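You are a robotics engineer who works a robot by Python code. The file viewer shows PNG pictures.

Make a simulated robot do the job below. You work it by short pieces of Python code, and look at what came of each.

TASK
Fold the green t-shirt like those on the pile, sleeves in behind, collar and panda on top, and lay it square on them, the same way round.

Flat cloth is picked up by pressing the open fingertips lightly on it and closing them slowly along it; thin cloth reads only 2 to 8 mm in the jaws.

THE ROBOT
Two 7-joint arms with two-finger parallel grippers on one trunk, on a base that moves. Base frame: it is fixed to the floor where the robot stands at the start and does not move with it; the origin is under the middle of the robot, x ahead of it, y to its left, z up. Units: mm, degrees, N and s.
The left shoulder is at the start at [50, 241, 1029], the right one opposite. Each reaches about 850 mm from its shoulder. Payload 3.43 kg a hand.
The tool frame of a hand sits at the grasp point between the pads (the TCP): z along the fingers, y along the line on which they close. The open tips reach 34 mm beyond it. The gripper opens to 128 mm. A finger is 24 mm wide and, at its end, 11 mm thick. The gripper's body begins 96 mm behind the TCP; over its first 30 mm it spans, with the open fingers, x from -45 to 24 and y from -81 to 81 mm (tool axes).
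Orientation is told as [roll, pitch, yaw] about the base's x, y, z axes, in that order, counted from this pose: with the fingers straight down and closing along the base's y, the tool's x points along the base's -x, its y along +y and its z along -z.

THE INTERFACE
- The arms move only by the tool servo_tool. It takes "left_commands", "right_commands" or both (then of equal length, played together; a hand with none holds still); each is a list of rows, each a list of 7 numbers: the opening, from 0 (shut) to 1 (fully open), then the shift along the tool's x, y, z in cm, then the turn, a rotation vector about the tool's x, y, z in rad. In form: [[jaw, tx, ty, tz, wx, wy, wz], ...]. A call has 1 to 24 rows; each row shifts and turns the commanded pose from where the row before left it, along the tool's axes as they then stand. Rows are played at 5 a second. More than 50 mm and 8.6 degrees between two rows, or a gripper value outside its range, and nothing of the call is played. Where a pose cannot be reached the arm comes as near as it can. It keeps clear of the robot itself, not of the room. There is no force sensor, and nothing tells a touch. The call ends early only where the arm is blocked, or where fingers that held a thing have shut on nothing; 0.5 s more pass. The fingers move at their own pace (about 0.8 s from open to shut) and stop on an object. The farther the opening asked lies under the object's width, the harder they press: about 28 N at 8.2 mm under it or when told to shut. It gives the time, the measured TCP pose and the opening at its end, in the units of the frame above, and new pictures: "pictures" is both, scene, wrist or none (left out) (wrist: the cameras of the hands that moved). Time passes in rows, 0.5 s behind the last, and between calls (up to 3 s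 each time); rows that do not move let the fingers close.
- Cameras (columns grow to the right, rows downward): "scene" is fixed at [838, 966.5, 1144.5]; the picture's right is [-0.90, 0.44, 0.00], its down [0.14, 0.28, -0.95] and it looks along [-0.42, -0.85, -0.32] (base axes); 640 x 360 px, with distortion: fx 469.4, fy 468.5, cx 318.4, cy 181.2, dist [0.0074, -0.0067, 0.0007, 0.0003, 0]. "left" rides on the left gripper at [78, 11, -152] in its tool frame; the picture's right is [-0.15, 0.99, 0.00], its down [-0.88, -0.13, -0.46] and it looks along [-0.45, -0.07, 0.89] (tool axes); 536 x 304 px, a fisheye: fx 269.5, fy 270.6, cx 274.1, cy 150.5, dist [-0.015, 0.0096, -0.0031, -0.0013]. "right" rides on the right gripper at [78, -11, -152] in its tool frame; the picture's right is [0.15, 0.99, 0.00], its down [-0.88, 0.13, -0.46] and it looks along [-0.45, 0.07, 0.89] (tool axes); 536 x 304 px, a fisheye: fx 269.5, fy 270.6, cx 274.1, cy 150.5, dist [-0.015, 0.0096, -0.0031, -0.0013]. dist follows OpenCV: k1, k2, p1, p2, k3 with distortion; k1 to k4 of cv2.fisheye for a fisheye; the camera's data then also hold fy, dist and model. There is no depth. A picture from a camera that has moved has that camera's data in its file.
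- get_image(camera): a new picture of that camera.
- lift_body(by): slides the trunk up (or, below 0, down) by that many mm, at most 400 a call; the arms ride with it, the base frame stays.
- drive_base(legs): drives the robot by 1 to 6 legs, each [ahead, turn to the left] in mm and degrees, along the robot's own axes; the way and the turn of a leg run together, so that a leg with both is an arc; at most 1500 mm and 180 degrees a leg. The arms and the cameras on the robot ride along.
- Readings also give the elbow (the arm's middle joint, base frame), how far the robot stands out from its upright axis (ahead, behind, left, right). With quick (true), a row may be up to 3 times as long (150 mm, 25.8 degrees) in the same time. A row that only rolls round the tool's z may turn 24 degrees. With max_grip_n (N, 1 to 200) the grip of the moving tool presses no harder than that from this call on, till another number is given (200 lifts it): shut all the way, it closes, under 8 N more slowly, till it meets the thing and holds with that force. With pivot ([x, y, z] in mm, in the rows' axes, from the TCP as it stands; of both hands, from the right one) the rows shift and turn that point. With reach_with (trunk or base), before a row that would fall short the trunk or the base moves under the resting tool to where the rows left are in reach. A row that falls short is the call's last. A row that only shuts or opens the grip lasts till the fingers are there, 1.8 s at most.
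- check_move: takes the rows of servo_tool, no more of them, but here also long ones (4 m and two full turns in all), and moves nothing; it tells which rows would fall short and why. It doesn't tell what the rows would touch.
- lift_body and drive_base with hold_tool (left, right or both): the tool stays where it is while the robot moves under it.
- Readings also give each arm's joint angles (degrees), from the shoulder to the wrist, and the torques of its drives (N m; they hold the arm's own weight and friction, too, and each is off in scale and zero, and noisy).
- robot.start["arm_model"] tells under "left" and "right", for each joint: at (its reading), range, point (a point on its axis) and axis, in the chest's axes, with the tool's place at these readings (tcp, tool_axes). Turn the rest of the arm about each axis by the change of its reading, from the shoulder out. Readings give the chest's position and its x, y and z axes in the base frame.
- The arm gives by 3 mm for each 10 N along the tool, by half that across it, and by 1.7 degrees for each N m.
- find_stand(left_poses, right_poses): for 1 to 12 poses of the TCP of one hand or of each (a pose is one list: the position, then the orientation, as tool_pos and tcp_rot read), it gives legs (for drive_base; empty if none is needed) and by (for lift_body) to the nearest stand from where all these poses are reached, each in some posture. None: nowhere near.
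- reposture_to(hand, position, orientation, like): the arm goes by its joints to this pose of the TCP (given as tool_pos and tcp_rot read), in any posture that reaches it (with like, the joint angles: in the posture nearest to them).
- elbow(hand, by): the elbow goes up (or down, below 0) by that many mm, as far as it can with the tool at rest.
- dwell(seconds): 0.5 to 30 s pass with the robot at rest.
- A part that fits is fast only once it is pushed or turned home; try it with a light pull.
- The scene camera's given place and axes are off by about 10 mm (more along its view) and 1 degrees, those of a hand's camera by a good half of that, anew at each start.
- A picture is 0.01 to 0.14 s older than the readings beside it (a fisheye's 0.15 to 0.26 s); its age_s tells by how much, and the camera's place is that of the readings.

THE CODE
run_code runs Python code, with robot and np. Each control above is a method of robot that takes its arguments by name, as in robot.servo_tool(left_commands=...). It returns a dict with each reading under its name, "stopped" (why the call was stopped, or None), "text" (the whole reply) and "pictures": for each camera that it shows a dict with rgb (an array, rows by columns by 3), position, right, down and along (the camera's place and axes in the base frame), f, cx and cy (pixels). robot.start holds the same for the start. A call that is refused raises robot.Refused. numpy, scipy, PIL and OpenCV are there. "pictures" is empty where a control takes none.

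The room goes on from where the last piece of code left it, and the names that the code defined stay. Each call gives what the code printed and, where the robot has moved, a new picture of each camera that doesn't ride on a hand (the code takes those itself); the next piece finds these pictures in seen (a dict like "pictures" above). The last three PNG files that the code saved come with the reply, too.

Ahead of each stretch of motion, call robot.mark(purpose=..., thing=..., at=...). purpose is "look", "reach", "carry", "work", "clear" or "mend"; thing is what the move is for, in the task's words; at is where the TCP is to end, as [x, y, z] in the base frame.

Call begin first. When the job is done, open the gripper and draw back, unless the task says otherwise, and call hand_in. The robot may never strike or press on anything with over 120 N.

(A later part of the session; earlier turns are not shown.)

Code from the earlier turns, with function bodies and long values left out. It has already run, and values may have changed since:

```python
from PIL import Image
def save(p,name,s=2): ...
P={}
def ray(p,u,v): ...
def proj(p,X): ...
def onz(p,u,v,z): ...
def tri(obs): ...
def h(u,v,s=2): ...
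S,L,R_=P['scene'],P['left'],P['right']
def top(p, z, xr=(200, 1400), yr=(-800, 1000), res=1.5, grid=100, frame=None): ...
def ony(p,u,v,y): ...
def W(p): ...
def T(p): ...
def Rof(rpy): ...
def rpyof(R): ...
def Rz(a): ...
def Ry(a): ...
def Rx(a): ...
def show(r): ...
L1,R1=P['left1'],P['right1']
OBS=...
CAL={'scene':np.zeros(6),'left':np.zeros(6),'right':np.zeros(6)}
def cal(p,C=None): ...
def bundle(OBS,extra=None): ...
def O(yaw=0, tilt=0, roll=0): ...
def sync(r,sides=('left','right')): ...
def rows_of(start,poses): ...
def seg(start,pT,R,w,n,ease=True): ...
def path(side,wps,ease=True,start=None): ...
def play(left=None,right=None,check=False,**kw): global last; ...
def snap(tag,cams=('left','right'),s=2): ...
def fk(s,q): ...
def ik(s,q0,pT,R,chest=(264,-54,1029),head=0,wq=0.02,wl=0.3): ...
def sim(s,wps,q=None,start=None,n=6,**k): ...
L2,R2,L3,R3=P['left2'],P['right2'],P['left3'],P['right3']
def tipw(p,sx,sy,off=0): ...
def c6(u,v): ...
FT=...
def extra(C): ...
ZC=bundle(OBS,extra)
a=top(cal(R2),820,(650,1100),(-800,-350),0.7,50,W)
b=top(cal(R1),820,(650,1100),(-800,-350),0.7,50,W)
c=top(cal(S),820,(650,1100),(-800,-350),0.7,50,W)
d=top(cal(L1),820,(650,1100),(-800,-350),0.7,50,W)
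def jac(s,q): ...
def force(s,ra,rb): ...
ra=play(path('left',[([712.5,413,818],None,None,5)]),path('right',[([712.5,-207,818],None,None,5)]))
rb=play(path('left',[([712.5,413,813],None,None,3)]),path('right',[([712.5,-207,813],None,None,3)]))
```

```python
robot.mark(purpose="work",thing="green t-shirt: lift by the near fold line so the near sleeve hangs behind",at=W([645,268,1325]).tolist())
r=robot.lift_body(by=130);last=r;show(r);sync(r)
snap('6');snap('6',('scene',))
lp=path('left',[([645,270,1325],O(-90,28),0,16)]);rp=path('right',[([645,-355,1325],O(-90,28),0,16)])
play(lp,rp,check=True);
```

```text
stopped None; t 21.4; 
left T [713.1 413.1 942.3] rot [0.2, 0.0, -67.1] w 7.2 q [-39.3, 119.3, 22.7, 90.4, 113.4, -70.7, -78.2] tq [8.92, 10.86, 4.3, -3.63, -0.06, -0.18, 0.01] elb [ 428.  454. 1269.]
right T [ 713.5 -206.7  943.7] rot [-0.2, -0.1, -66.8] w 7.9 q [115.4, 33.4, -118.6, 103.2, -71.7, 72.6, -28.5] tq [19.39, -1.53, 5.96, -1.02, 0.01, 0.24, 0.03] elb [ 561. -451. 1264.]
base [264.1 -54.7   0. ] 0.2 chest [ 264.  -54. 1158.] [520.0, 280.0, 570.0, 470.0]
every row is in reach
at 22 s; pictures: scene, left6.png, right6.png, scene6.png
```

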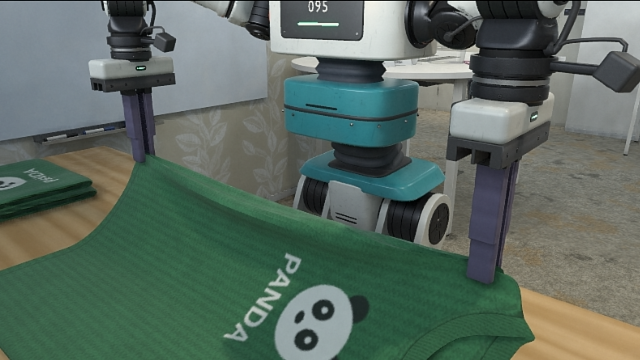

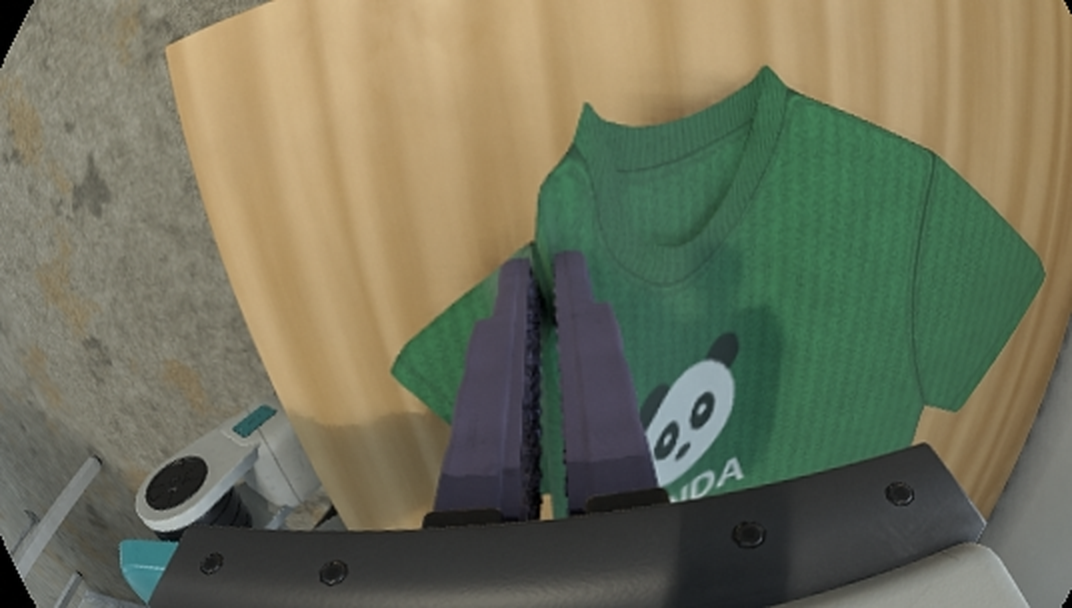

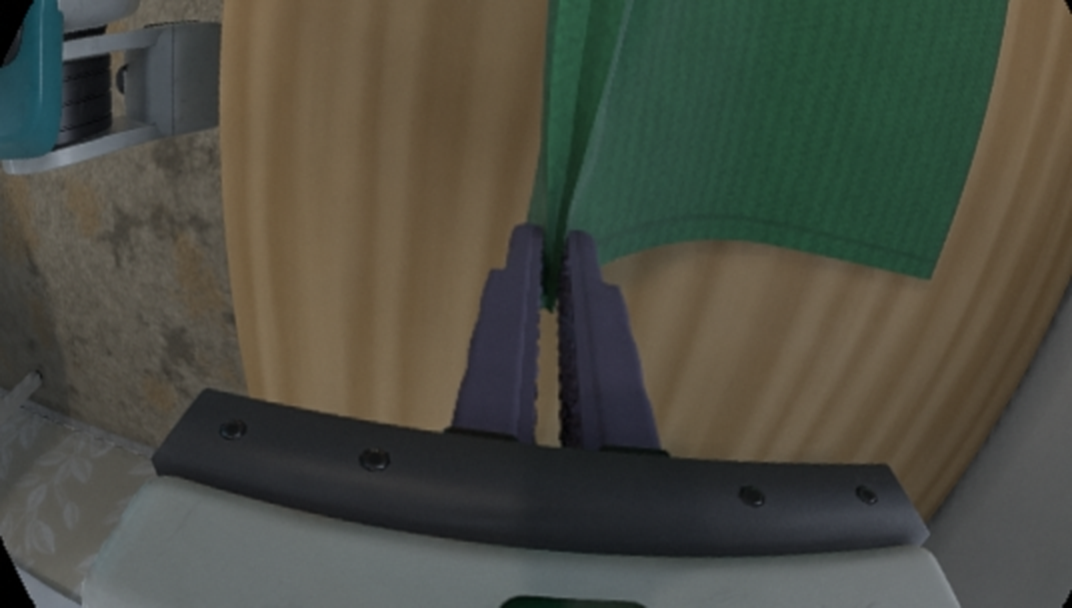

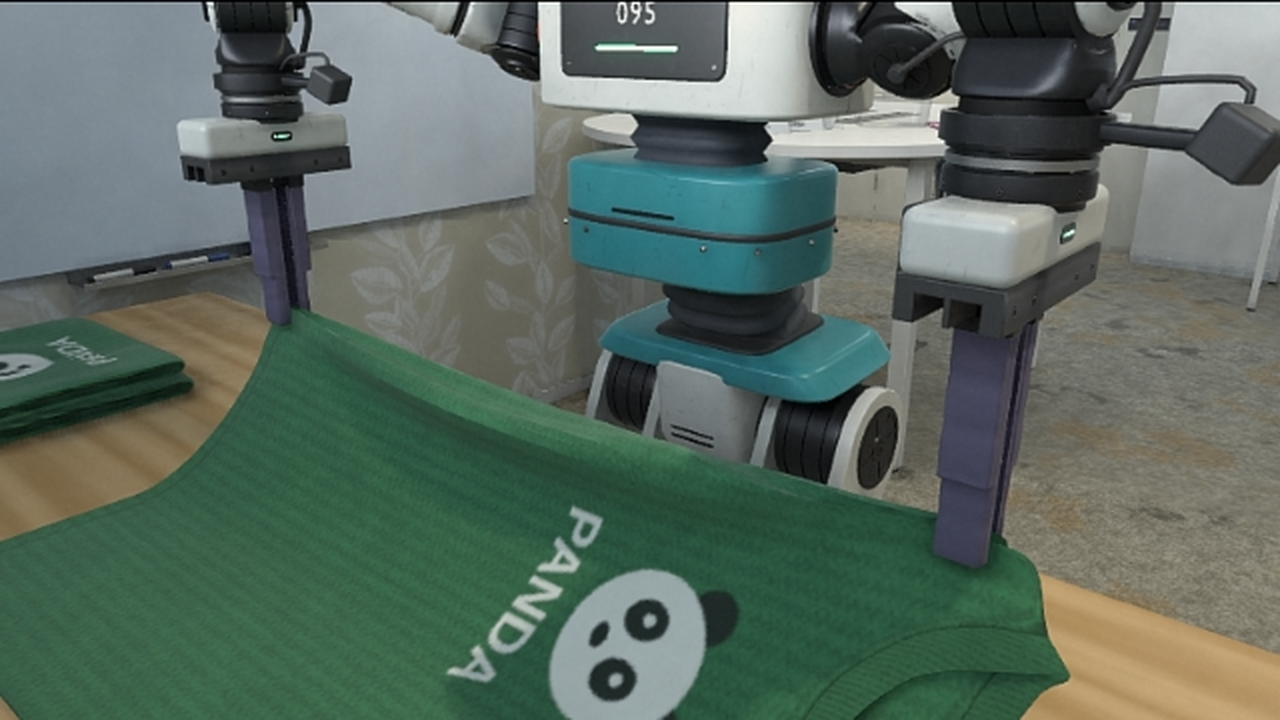

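```python
lp=path('left',[([645,272,1325],O(-90,28),0,20)]);rp=path('right',[([645,-355,1325],O(-90,28),0,20)])
play(lp,rp)
snap('7');snap('7',('scene',))
```

```text
stopped None; t 27.1; 
left T [ 646.4  271.4 1325.8] rot [27.5, -0.1, -67.0] w 7.0 q [2.6, 132.5, 41.4, 94.0, 128.6, -94.7, -60.0] tq [4.35, 8.0, 2.76, -5.96, -0.51, 0.39, 0.01] elb [ 318.  407. 1379.]
right T [ 641.6 -356.2 1324.3] rot [28.0, 0.0, -67.0] w 7.6 q [157.7, 55.0, -100.6, 96.6, -64.5, 109.2, -46.1] tq [9.59, -7.73, 3.99, -2.18, -0.44, -0.16, 0.1] elb [ 391. -538. 1338.]
base [264.1 -54.7   0. ] 0.2 chest [ 264.  -54. 1159.] [410.0, 280.0, 540.0, 550.0]
left err [ 1.4 -0.6  0.8] [-0.3  0.4 -0. ]
right err [-3.4 -1.2 -0.7] [ 0.  0. -0.]
at 28 s; pictures: scene, left7.png, right7.png, scene7.png
```

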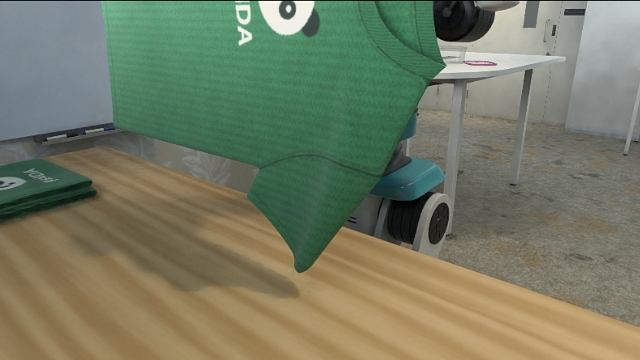

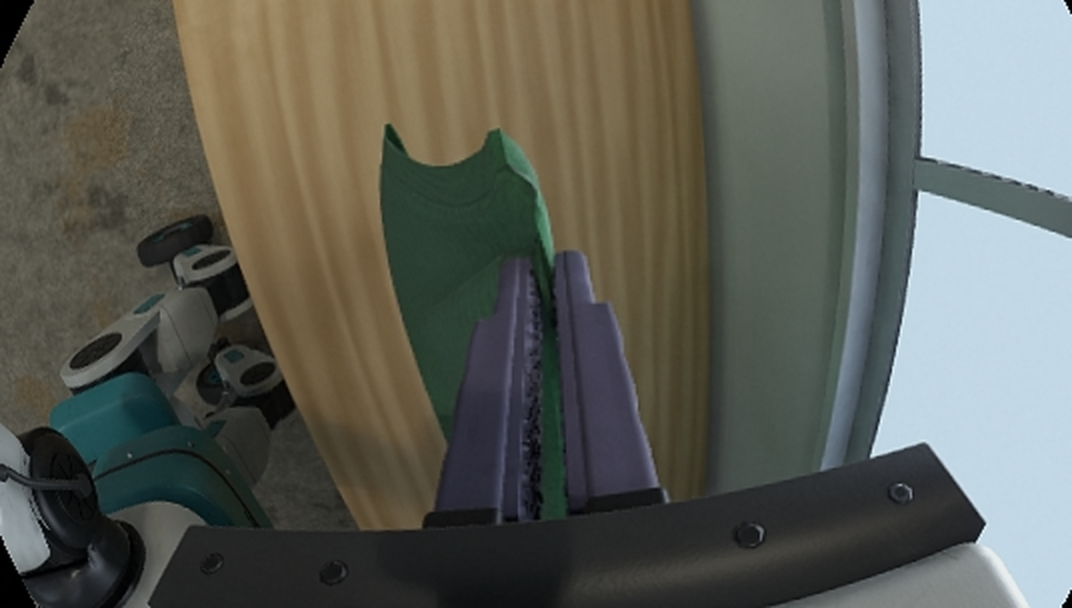

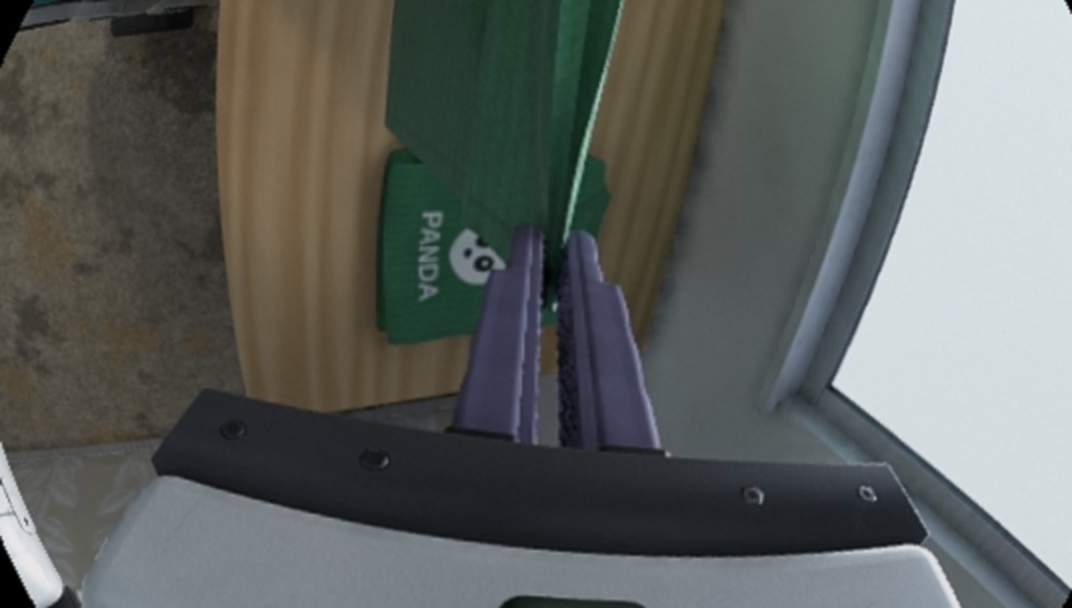

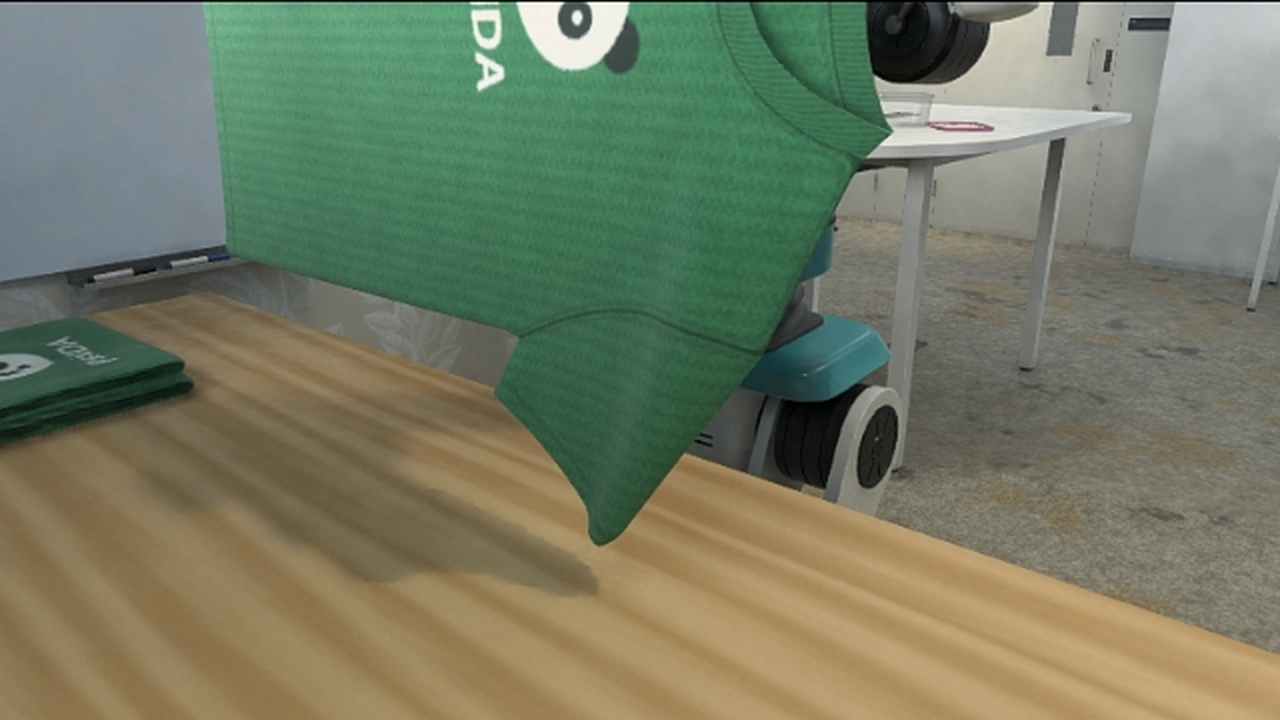

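```python
def onu(p,u,v,U):
    o,d=ray(cal(p),u,v);o=T(o);d=T(d);return (o+d*(U-o[0])/d[0]).round()
for n,(u,v) in dict(hem=(228,253),armpit=(521,336),low=(497,392),tip=(600,545),neck=(892,131),eye=(575,17)).items(): print(n,onu(S,*h(u,v),660))
L7,R7=P['left7'],P['right7']
print('hem',[ (T(X).round(),e) for X,e in [tri([(cal(S),*h(228,253)),(cal(R7),*h(386,124))])]])
print('neck',[ (T(X).round(),e) for X,e in [tri([(cal(S),*h(892,131)),(cal(L7),*h(387,124))])]])
top(cal(R7),814,(650,1100),(-800,-350),0.6,50,W).save('a.png')
snap('7b',('scene',))
```

```text
hem [ 660. -408.  931.]
armpit [660.  37. 930.]
low [660.   6. 876.]
tip [660. 117. 776.]
neck [ 660.  327. 1102.]
eye [ 660.  101. 1160.]
hem [(array([ 671., -378.,  937.]), [4.2, 4.2])]
neck [(array([ 655.,  325., 1101.]), [0.3, 0.3])]
at 28 s; pictures: a.png, scene7b.png
```

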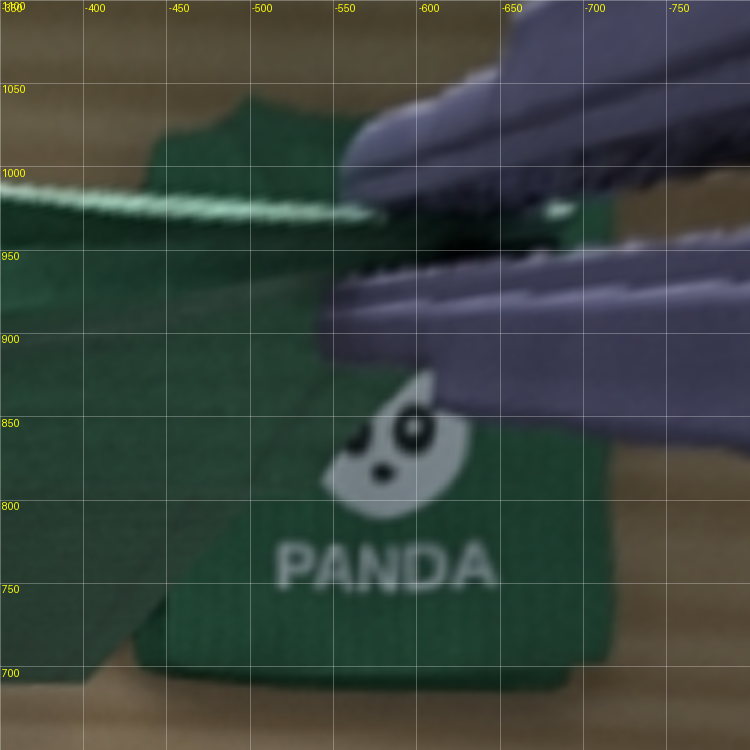

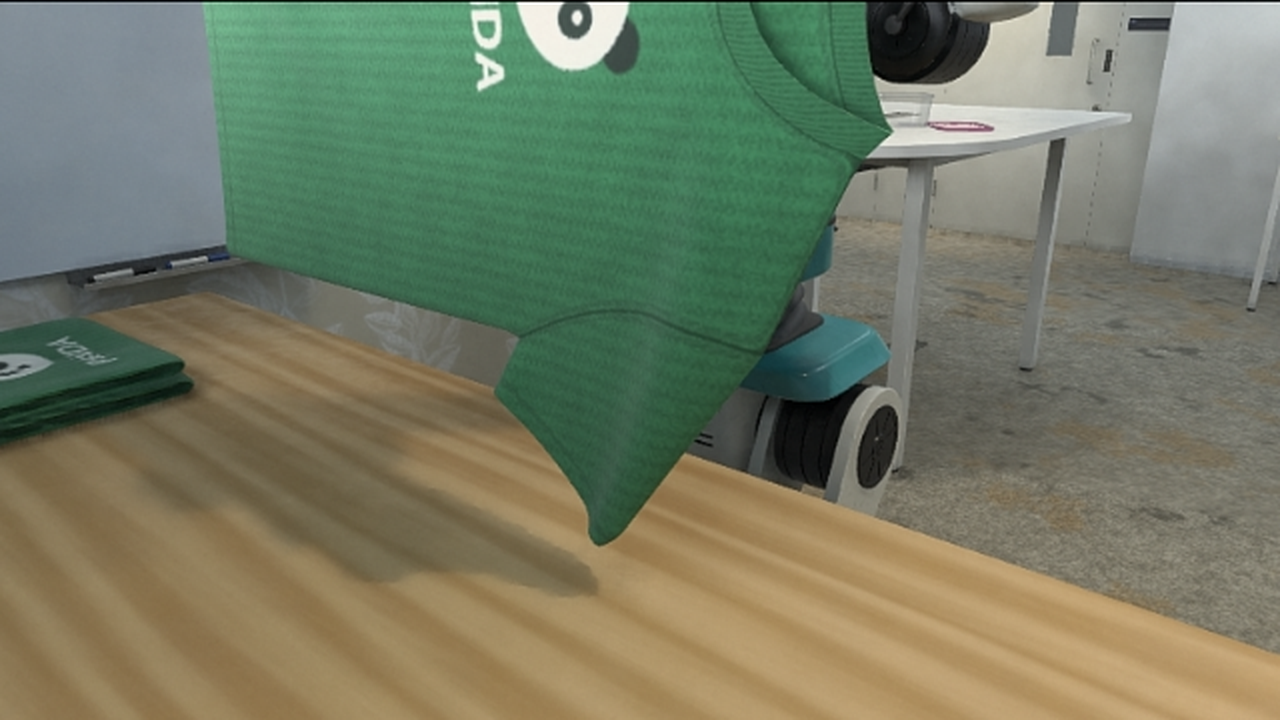

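```python
robot.mark(purpose="work",thing="green t-shirt: lay the far sleeve and side down behind",at=W([920,272,1068]).tolist())
wp=[(660,1300,2),(725,1272,4)]
lp=path('left',[([u,272,z],None,0,n) for u,z,n in wp],ease=False);rp=path('right',[([u+2,-355,z],None,0,n) for u,z,n in wp],ease=False)
play(lp,rp)
snap('8');snap('8',('scene',))
```

```text
stopped None; t 29.3; 
left T [ 726.6  271.8 1272.6] rot [27.5, -0.1, -67.0] w 7.0 q [-9.5, 134.4, 39.7, 92.1, 124.1, -83.1, -61.6] tq [6.84, 7.19, 3.24, -5.71, -0.6, 0.48, 0.06] elb [ 366.  400. 1379.]
right T [ 724.1 -356.4 1272.2] rot [27.9, 0.0, -67.0] w 7.6 q [148.1, 53.3, -105.1, 94.3, -71.7, 98.1, -50.0] tq [12.98, -6.69, 4.89, -2.01, -0.55, -0.31, 0.1] elb [ 425. -531. 1326.]
base [264.1 -54.6   0. ] 0.2 chest [ 264.  -54. 1158.] [490.0, 280.0, 530.0, 550.0]
left err [ 1.6 -0.2  0.6] [-0.3  0.4 -0. ]
right err [-2.9 -1.4  0.2] [-0.   0.1 -0. ]
at 30 s; pictures: scene, left8.png, right8.png, scene8.png
```

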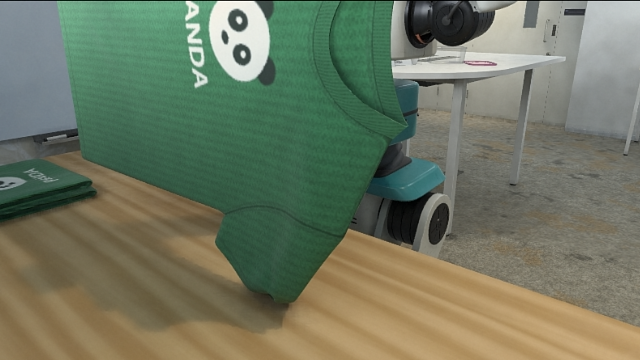

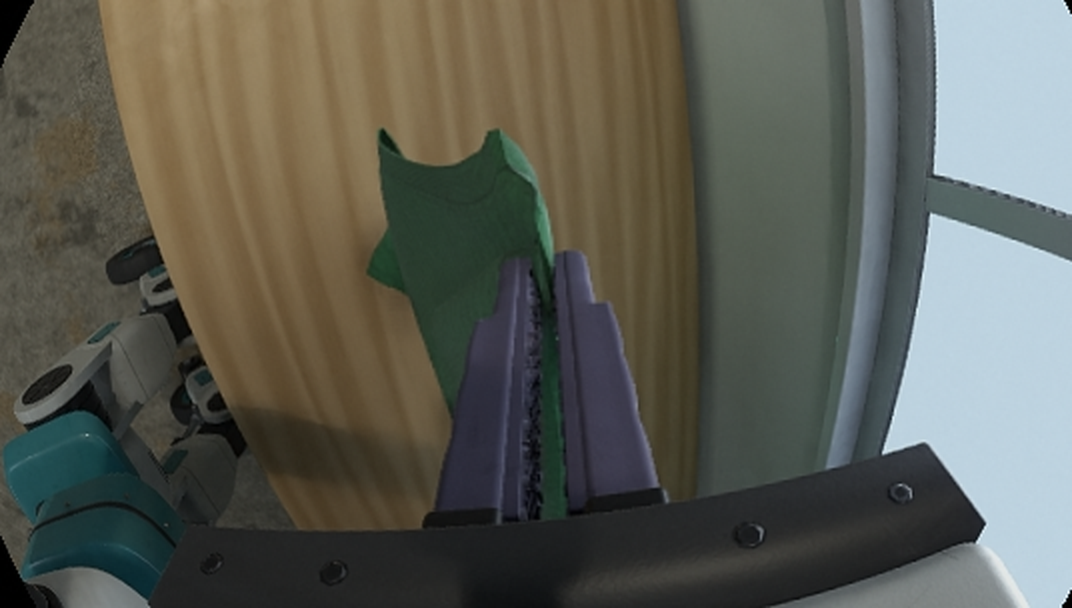

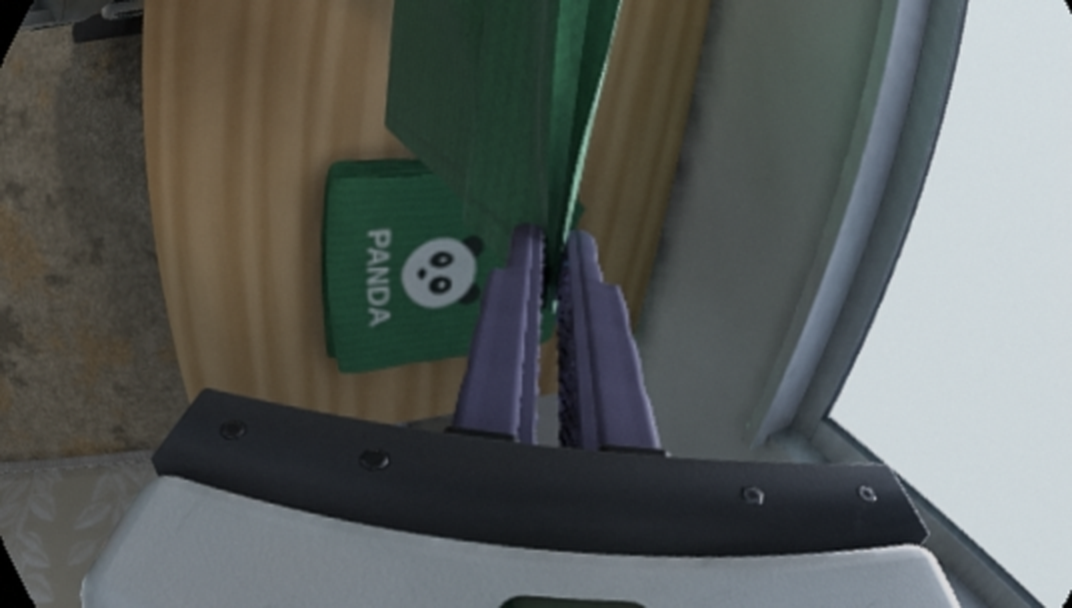

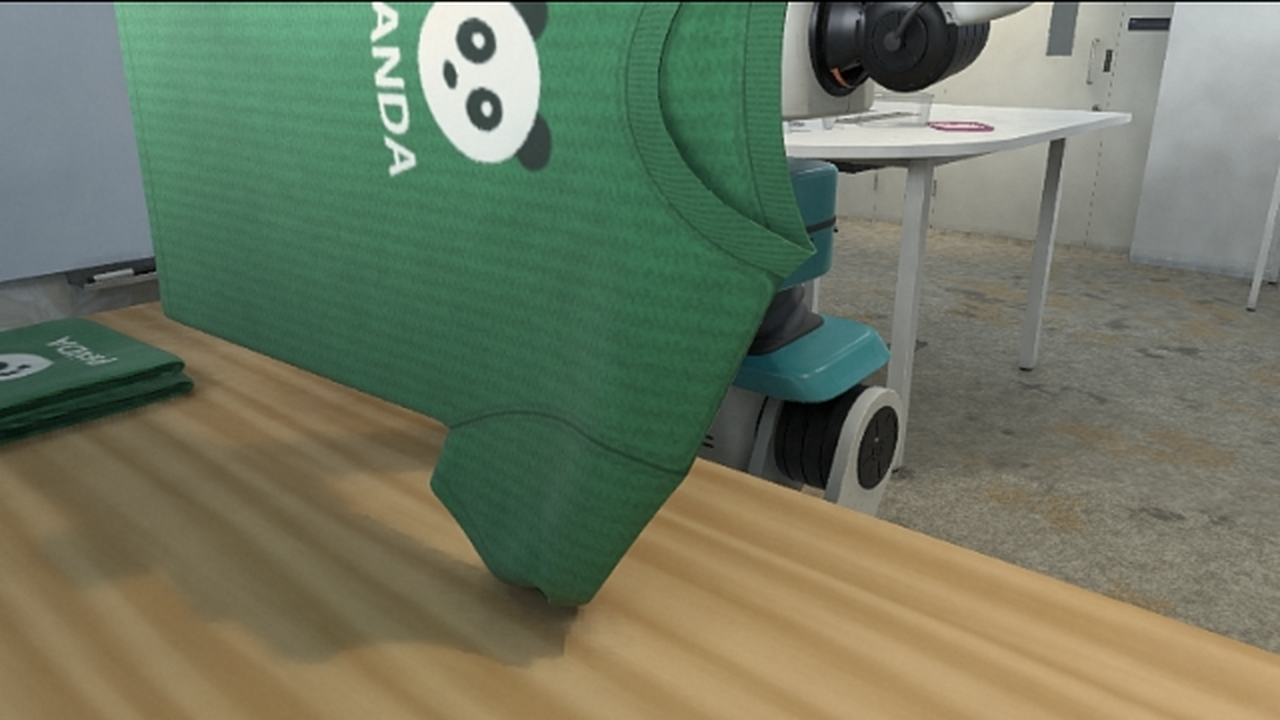

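```python
wp=[(925,1070,15)]
lp=path('left',[([u,272,z],None,0,n) for u,z,n in wp]);rp=path('right',[([u+2,-355,z],None,0,n) for u,z,n in wp])
play(lp,rp)
snap('9');snap('9',('scene',))
```

```text
stopped None; t 34.9; 
left T [ 925.7  272.  1069.2] rot [27.6, 0.1, -67.1] w 5.2 q [-53.2, 144.0, 45.6, 69.7, 113.6, -57.4, -66.5] tq [12.8, 4.27, 3.54, -5.5, -0.5, 0.55, 0.02] elb [ 529.  359. 1303.]
right T [ 924.6 -356.4 1070.9] rot [27.9, 0.0, -67.0] w 7.6 q [117.1, 39.9, -113.9, 71.8, -82.6, 66.7, -59.5] tq [22.24, -2.2, 5.45, -1.35, -0.47, -0.4, 0.12] elb [ 541. -479. 1266.]
base [264.1 -54.7   0. ] 0.2 chest [ 264.  -54. 1160.] [690.0, 280.0, 480.0, 500.0]
left err [ 0.7  0.  -0.8] [-0.1  0.4 -0.1]
right err [-2.4 -1.4  0.9] [-0.   0.1 -0. ]
at 35 s; pictures: scene, left9.png, right9.png, scene9.png
```

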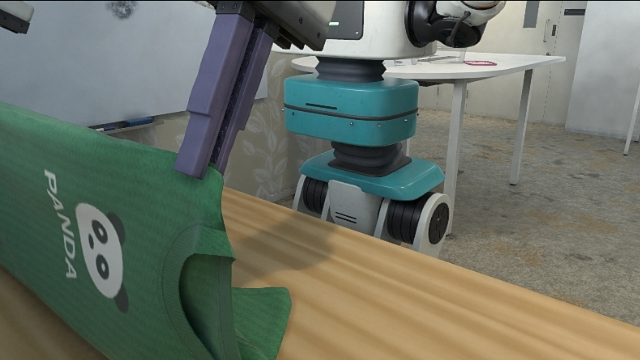

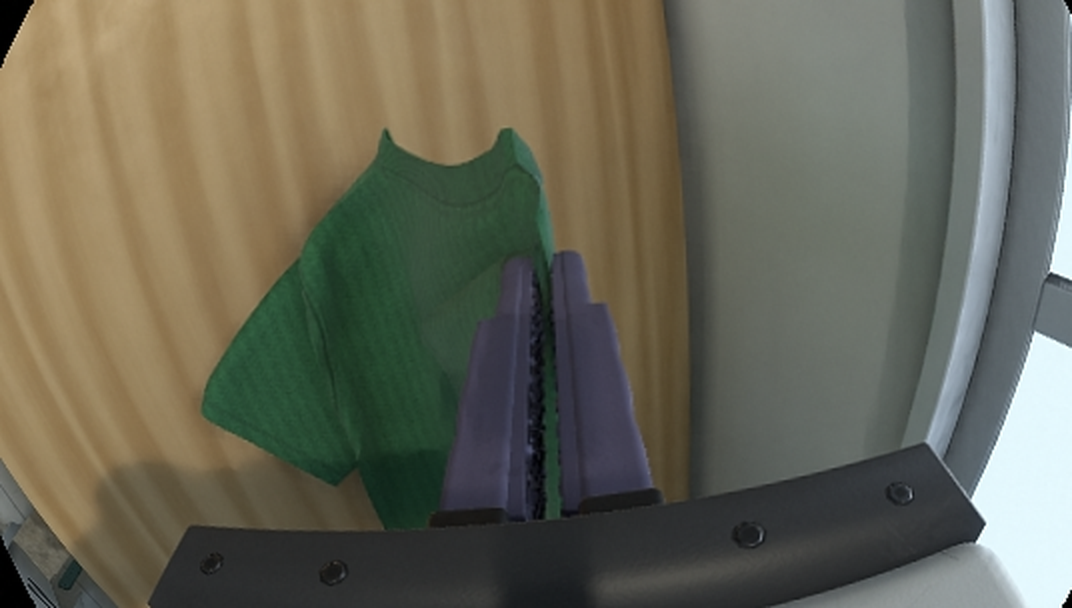

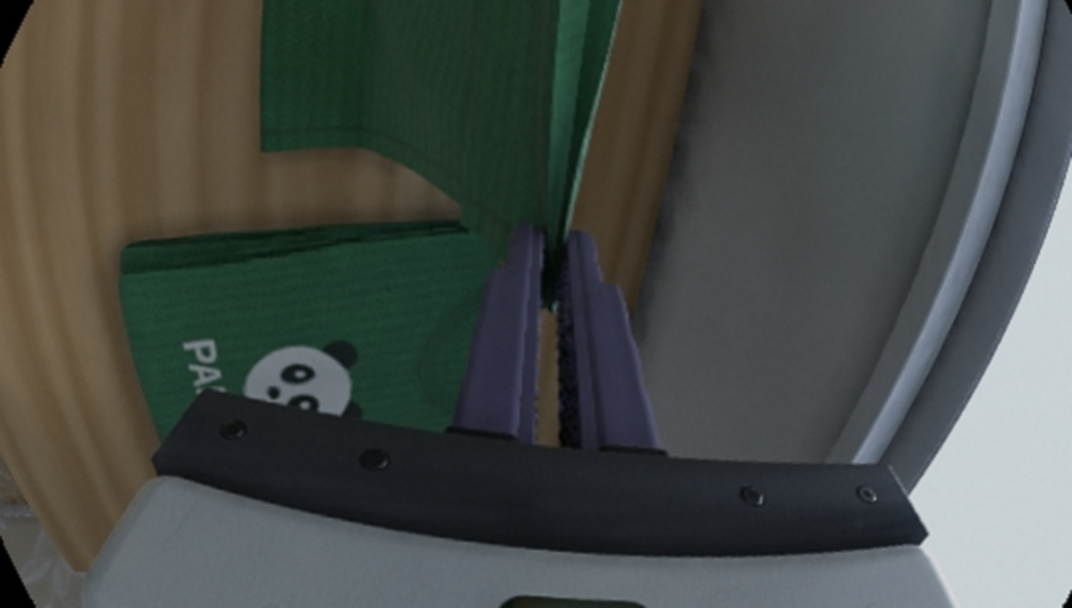

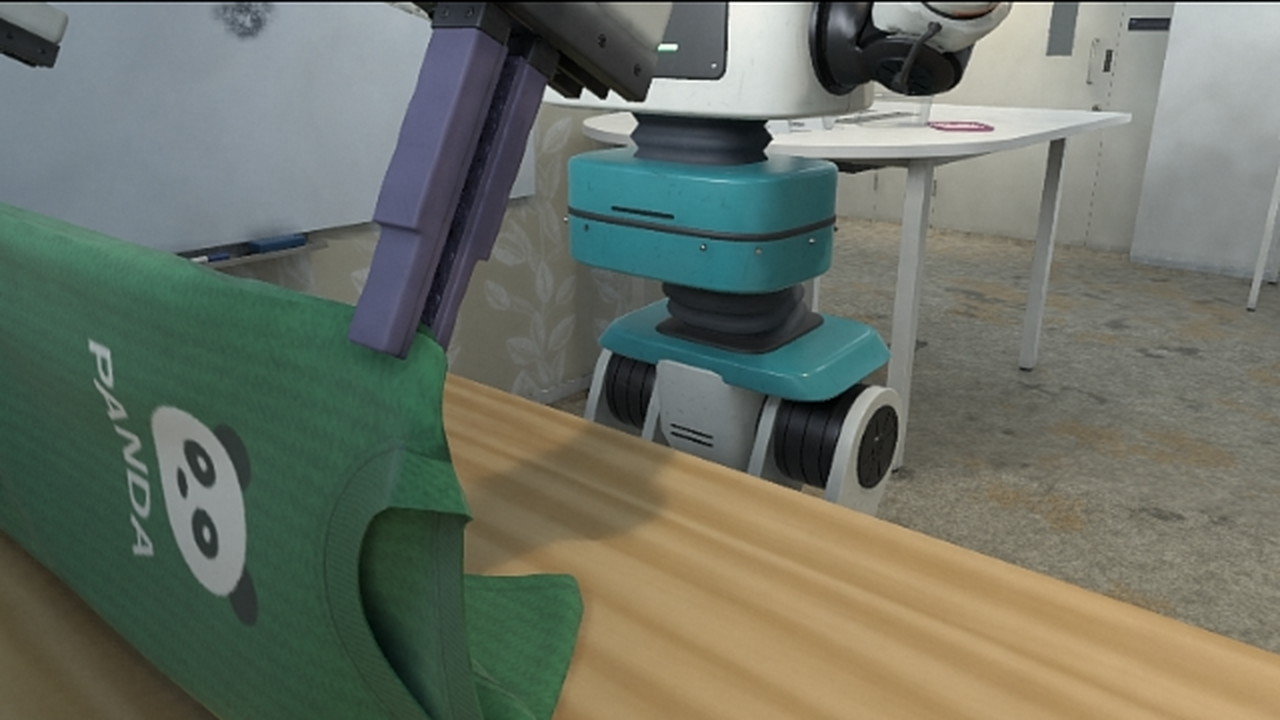

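```python
L9,R9=P['left9'],P['right9']
def pz(p,u,v,z=781,s=2): return T(onz(cal(p),*h(u,v,s),z)).round()
print('hem corner',pz(R9,261,152),pz(R9,263,2))
print('armpit',pz(L9,358,465),pz(L9,384,526),'tip',pz(L9,202,410),'low',pz(L9,334,486),'seam',pz(L9,298,260))
print('tip S',pz(S,578,580))
a=top(cal(L9),781,(600,1100),(-100,400),0.8,50,W);b=top(cal(R9),781,(600,1100),(-700,-200),0.8,50,W)
Image.fromarray(np.hstack([a,b])).save('a.png')
Image.fromarray(L9['rgb']).crop((150,50,330,270)).resize((900,1100),Image.BICUBIC).point(lambda x:min(255,x*1.6)).save('b.png')
```

```text
hem corner [ 829. -376.  781.] [ 827. -261.  781.]
armpit [831.  35. 781.] [827. -52. 781.] tip [721. 148. 781.] low [800.  22. 781.] seam [850. 240. 781.]
tip S [713. 143. 781.]
at 35 s; pictures: a.png, b.png
```

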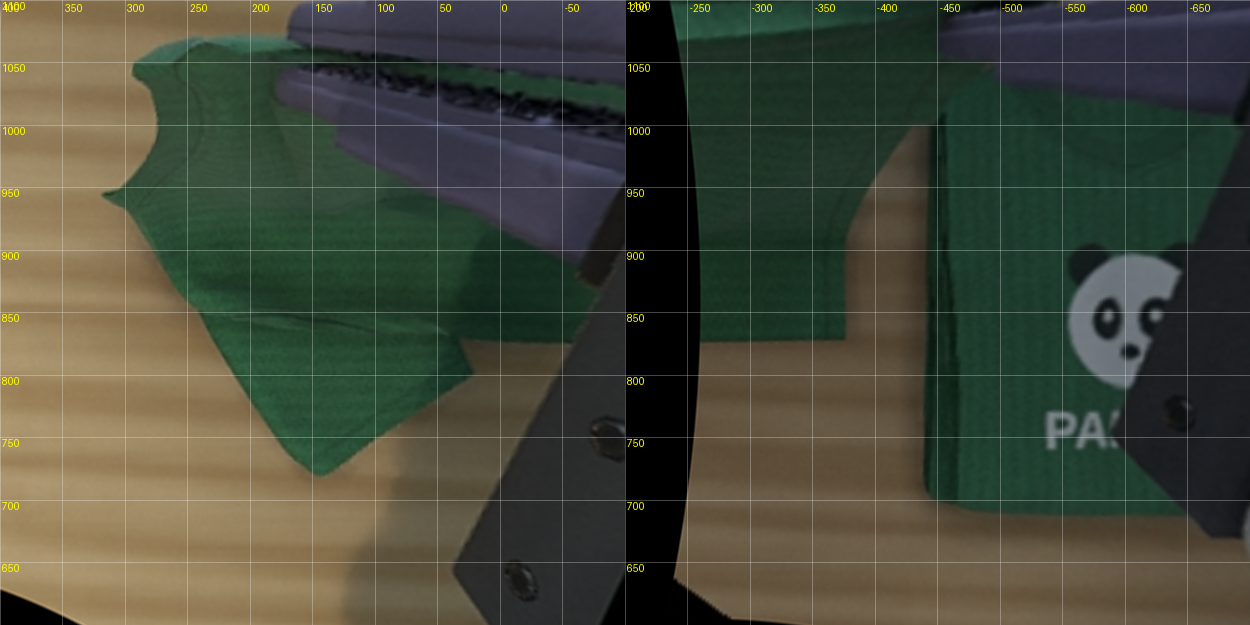

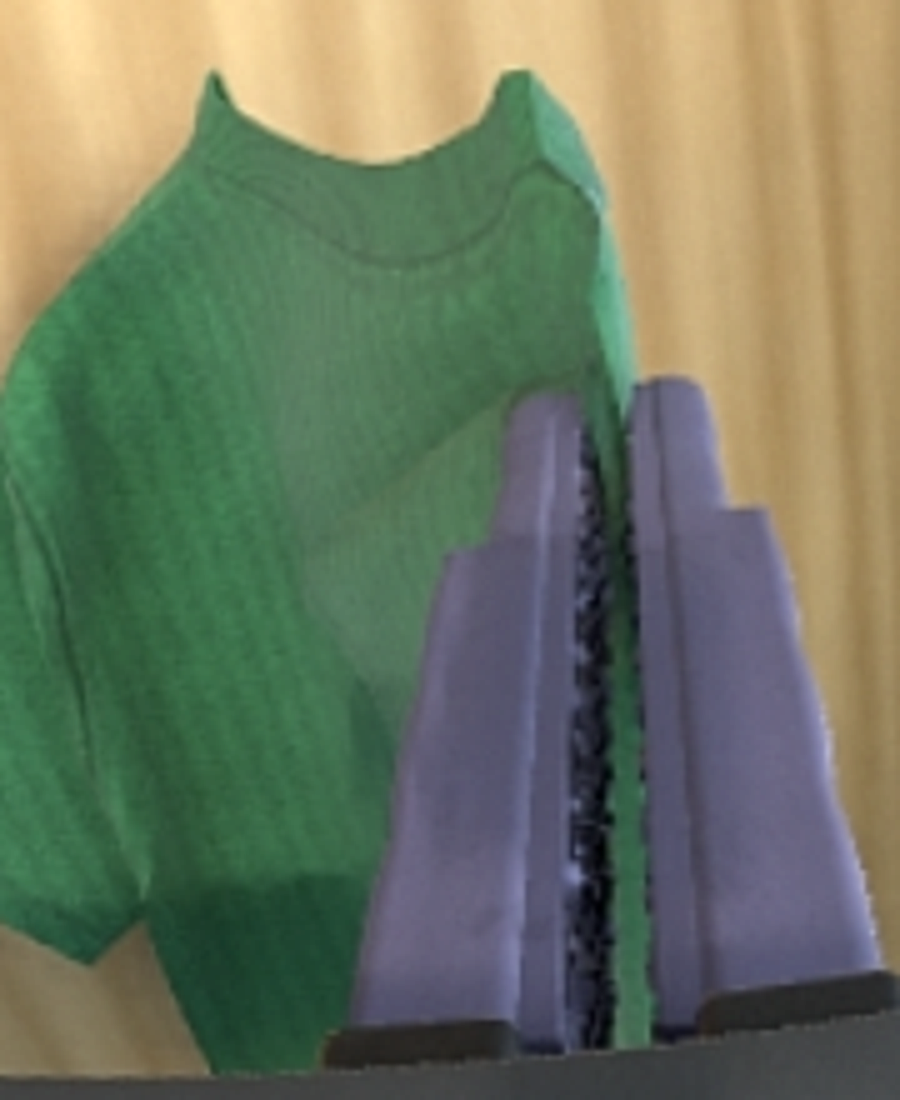

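```python
robot.mark(purpose="work",thing="green t-shirt: lay the body down over both sleeves",at=W([668,272,826]).tolist())
wp=[(775,935,11)]
lp=path('left',[([u,272,z],None,0,n) for u,z,n in wp]);rp=path('right',[([u+2,-355,z],None,0,n) for u,z,n in wp])
play(lp,rp)
snap('10');snap('10',('scene',))
```

```text
stopped None; t 38.6; 
left T [775.6 271.5 935.5] rot [27.6, 0.0, -67.1] w 5.2 q [-42.4, 126.5, 26.2, 114.7, 80.0, -42.2, -31.3] tq [8.73, 7.13, 3.93, -3.28, -0.38, 0.04, -0.01] elb [ 456.  431. 1288.]
right T [ 775.7 -356.2  935.6] rot [28.1, 0.0, -67.1] w 7.6 q [116.0, 63.0, -124.2, 116.4, -108.9, 58.7, -30.8] tq [15.19, -3.87, 6.09, -0.52, -0.34, 0.03, 0.04] elb [ 459. -563. 1217.]
base [264.1 -54.7   0. ] 0.2 chest [ 264.  -54. 1159.] [540.0, 280.0, 560.0, 580.0]
left err [ 0.6 -0.5  0.5] [-0.2  0.4 -0.1]
right err [-1.3 -1.2  0.6] [ 0.  -0.1 -0.1]
at 39 s; pictures: scene, left10.png, right10.png, scene10.png
```

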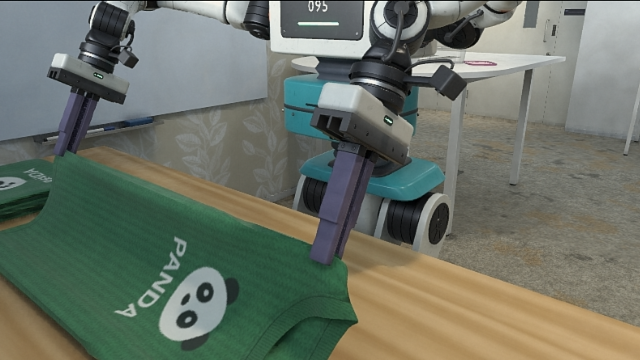

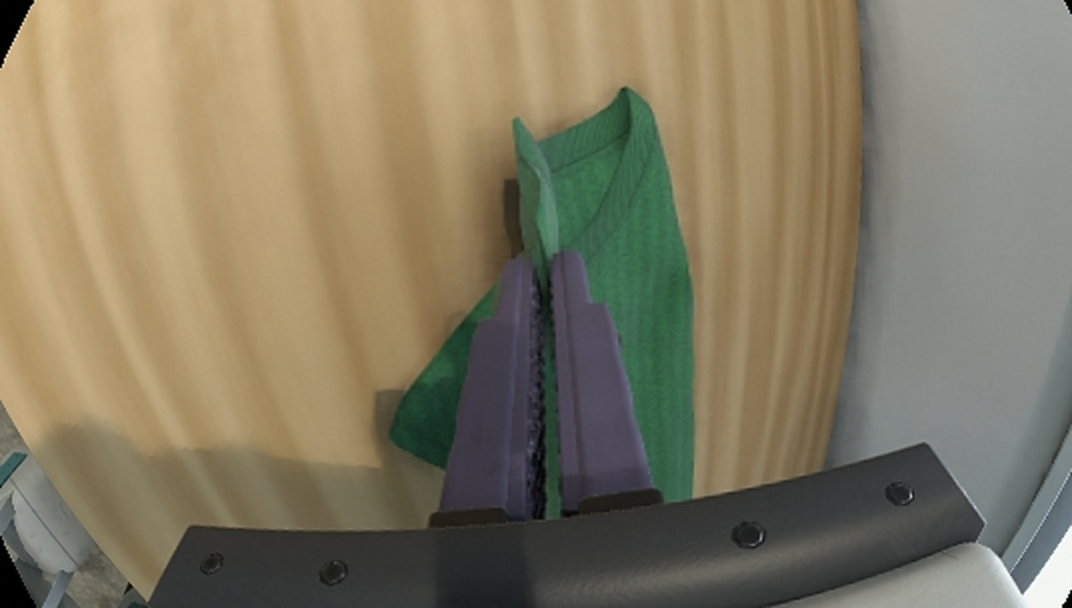

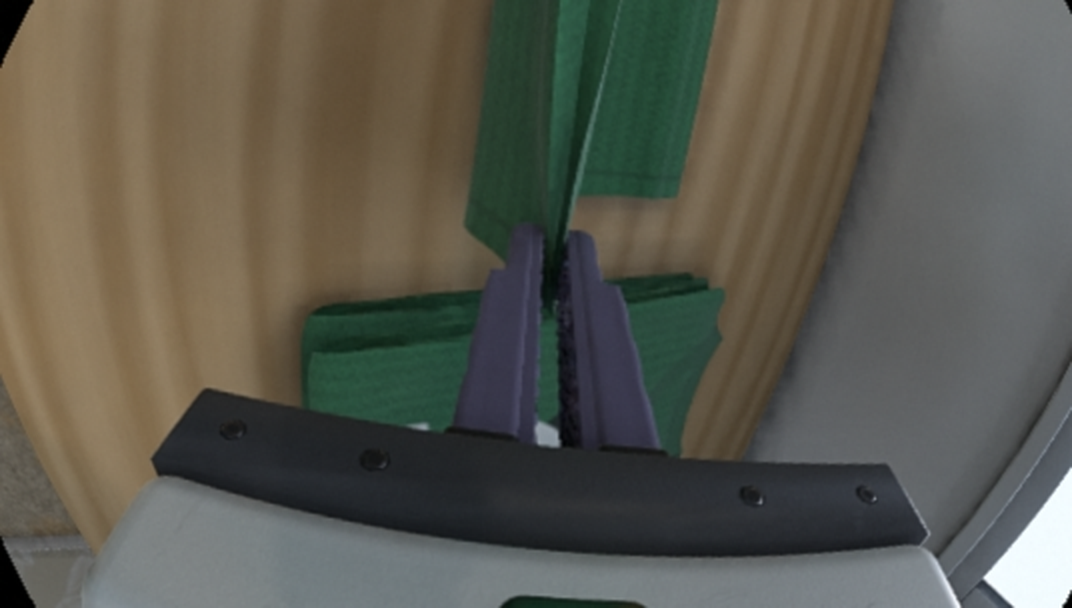

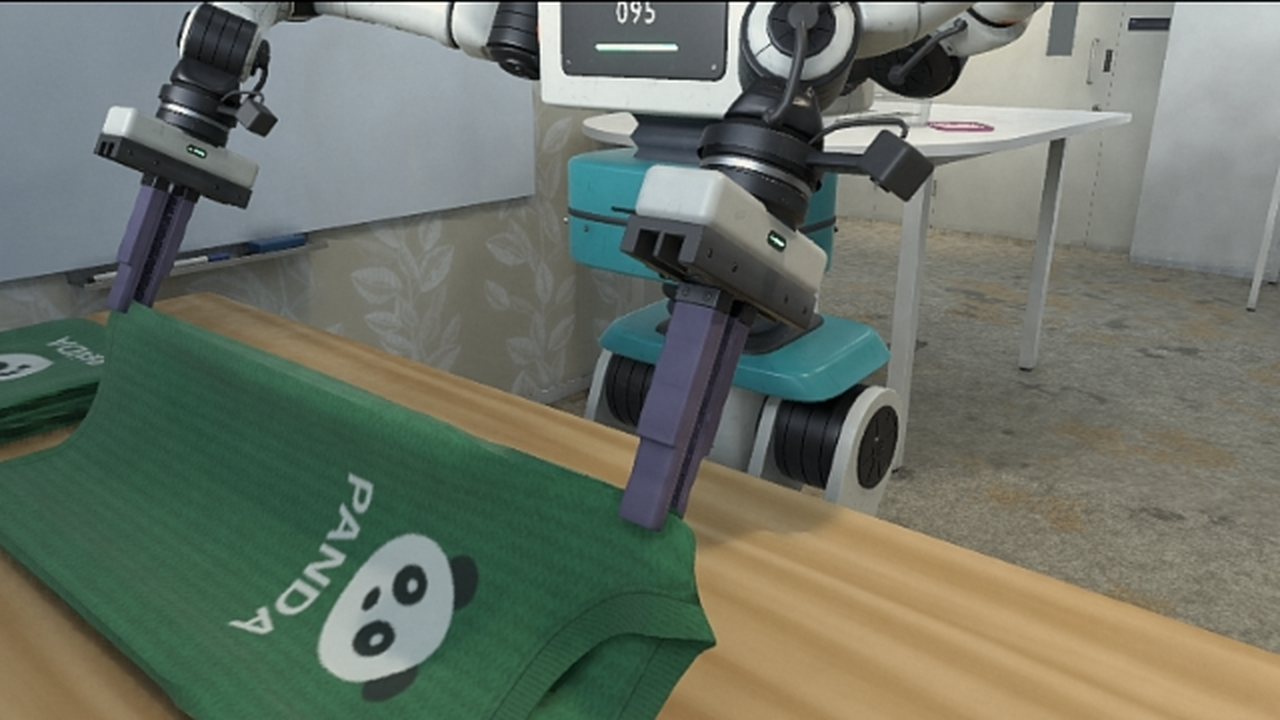

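```python
La,Ra=P['left10'],P['right10']
print('far fold',pz(La,692,290,790),pz(La,693,490,790),pz(Ra,679,197,790),pz(Ra,718,0,790),'S',pz(S,0,548,784),pz(S,190,716,784))
print('tip',pz(La,390,435))
wp=[(690,848,8)]
lp=path('left',[([u,272,z],None,0,n) for u,z,n in wp]);rp=path('right',[([u+2,-355,z],None,0,n) for u,z,n in wp])
play(lp+seg(lp[-1],[650,272,826],None,0,1),rp+seg(rp[-1],[650,-355,826],None,0,1),check=True);
```

```text
far fold [962. 166. 790.] [962. -54. 790.] [ 966. -374.  790.] [ 963. -226.  790.] S [ 962. -218.  784.] [959.  74. 784.]
tip [721. 147. 781.]
every row is in reach
at 39 s; pictures: scene
```

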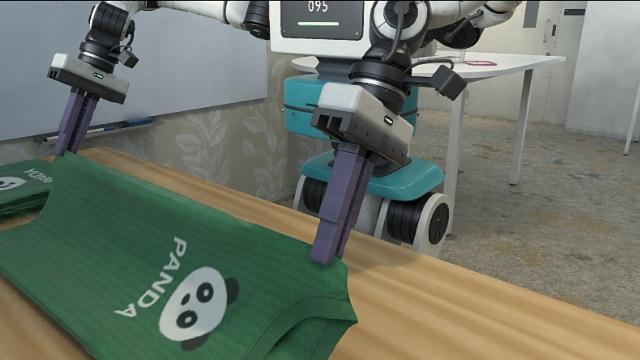

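```python
wp=[(705,866,7)]
lp=path('left',[([u,272,z],None,0,n) for u,z,n in wp]);rp=path('right',[([u+2,-355,z],None,0,n) for u,z,n in wp])
play(lp,rp)
snap('11');snap('11',('scene',),0)
a=top(cal(P['left11']),788,(600,1050),(-50,400),0.9,50,W);b=top(cal(P['right11']),788,(600,1050),(-600,-150),0.9,50,W);c=top(cal(P['scene11']),788,(600,1050),(-500,400),0.9,50,W)
Image.fromarray(np.vstack([np.hstack([a,b]),c])).save('a.png')
```

```text
stopped None; t 40.7; 
left T [704.7 271.2 866.2] rot [27.6, 0.1, -67.1] w 5.2 q [-47.6, 117.6, 20.4, 127.4, 53.4, -43.2, -13.3] tq [6.91, 6.58, 3.43, -0.78, -0.44, -0.09, 0.03] elb [ 436.  459. 1248.]
right T [ 706.3 -355.6  866.3] rot [28.2, 0.0, -67.1] w 7.6 q [103.2, 71.6, -124.0, 128.8, -128.6, 58.2, -19.7] tq [11.94, -2.69, 5.44, 1.22, -0.33, 0.15, 0.05] elb [ 428. -584. 1176.]
base [264.1 -54.7   0. ] 0.2 chest [ 264.  -54. 1161.] [470.0, 280.0, 590.0, 600.0]
left err [-0.3 -0.8  0.2] [-0.1  0.4 -0.1]
right err [-0.7 -0.6  0.3] [ 0.1 -0.2 -0.1]
at 41 s; pictures: scene, left11.png, right11.png, a.png
```

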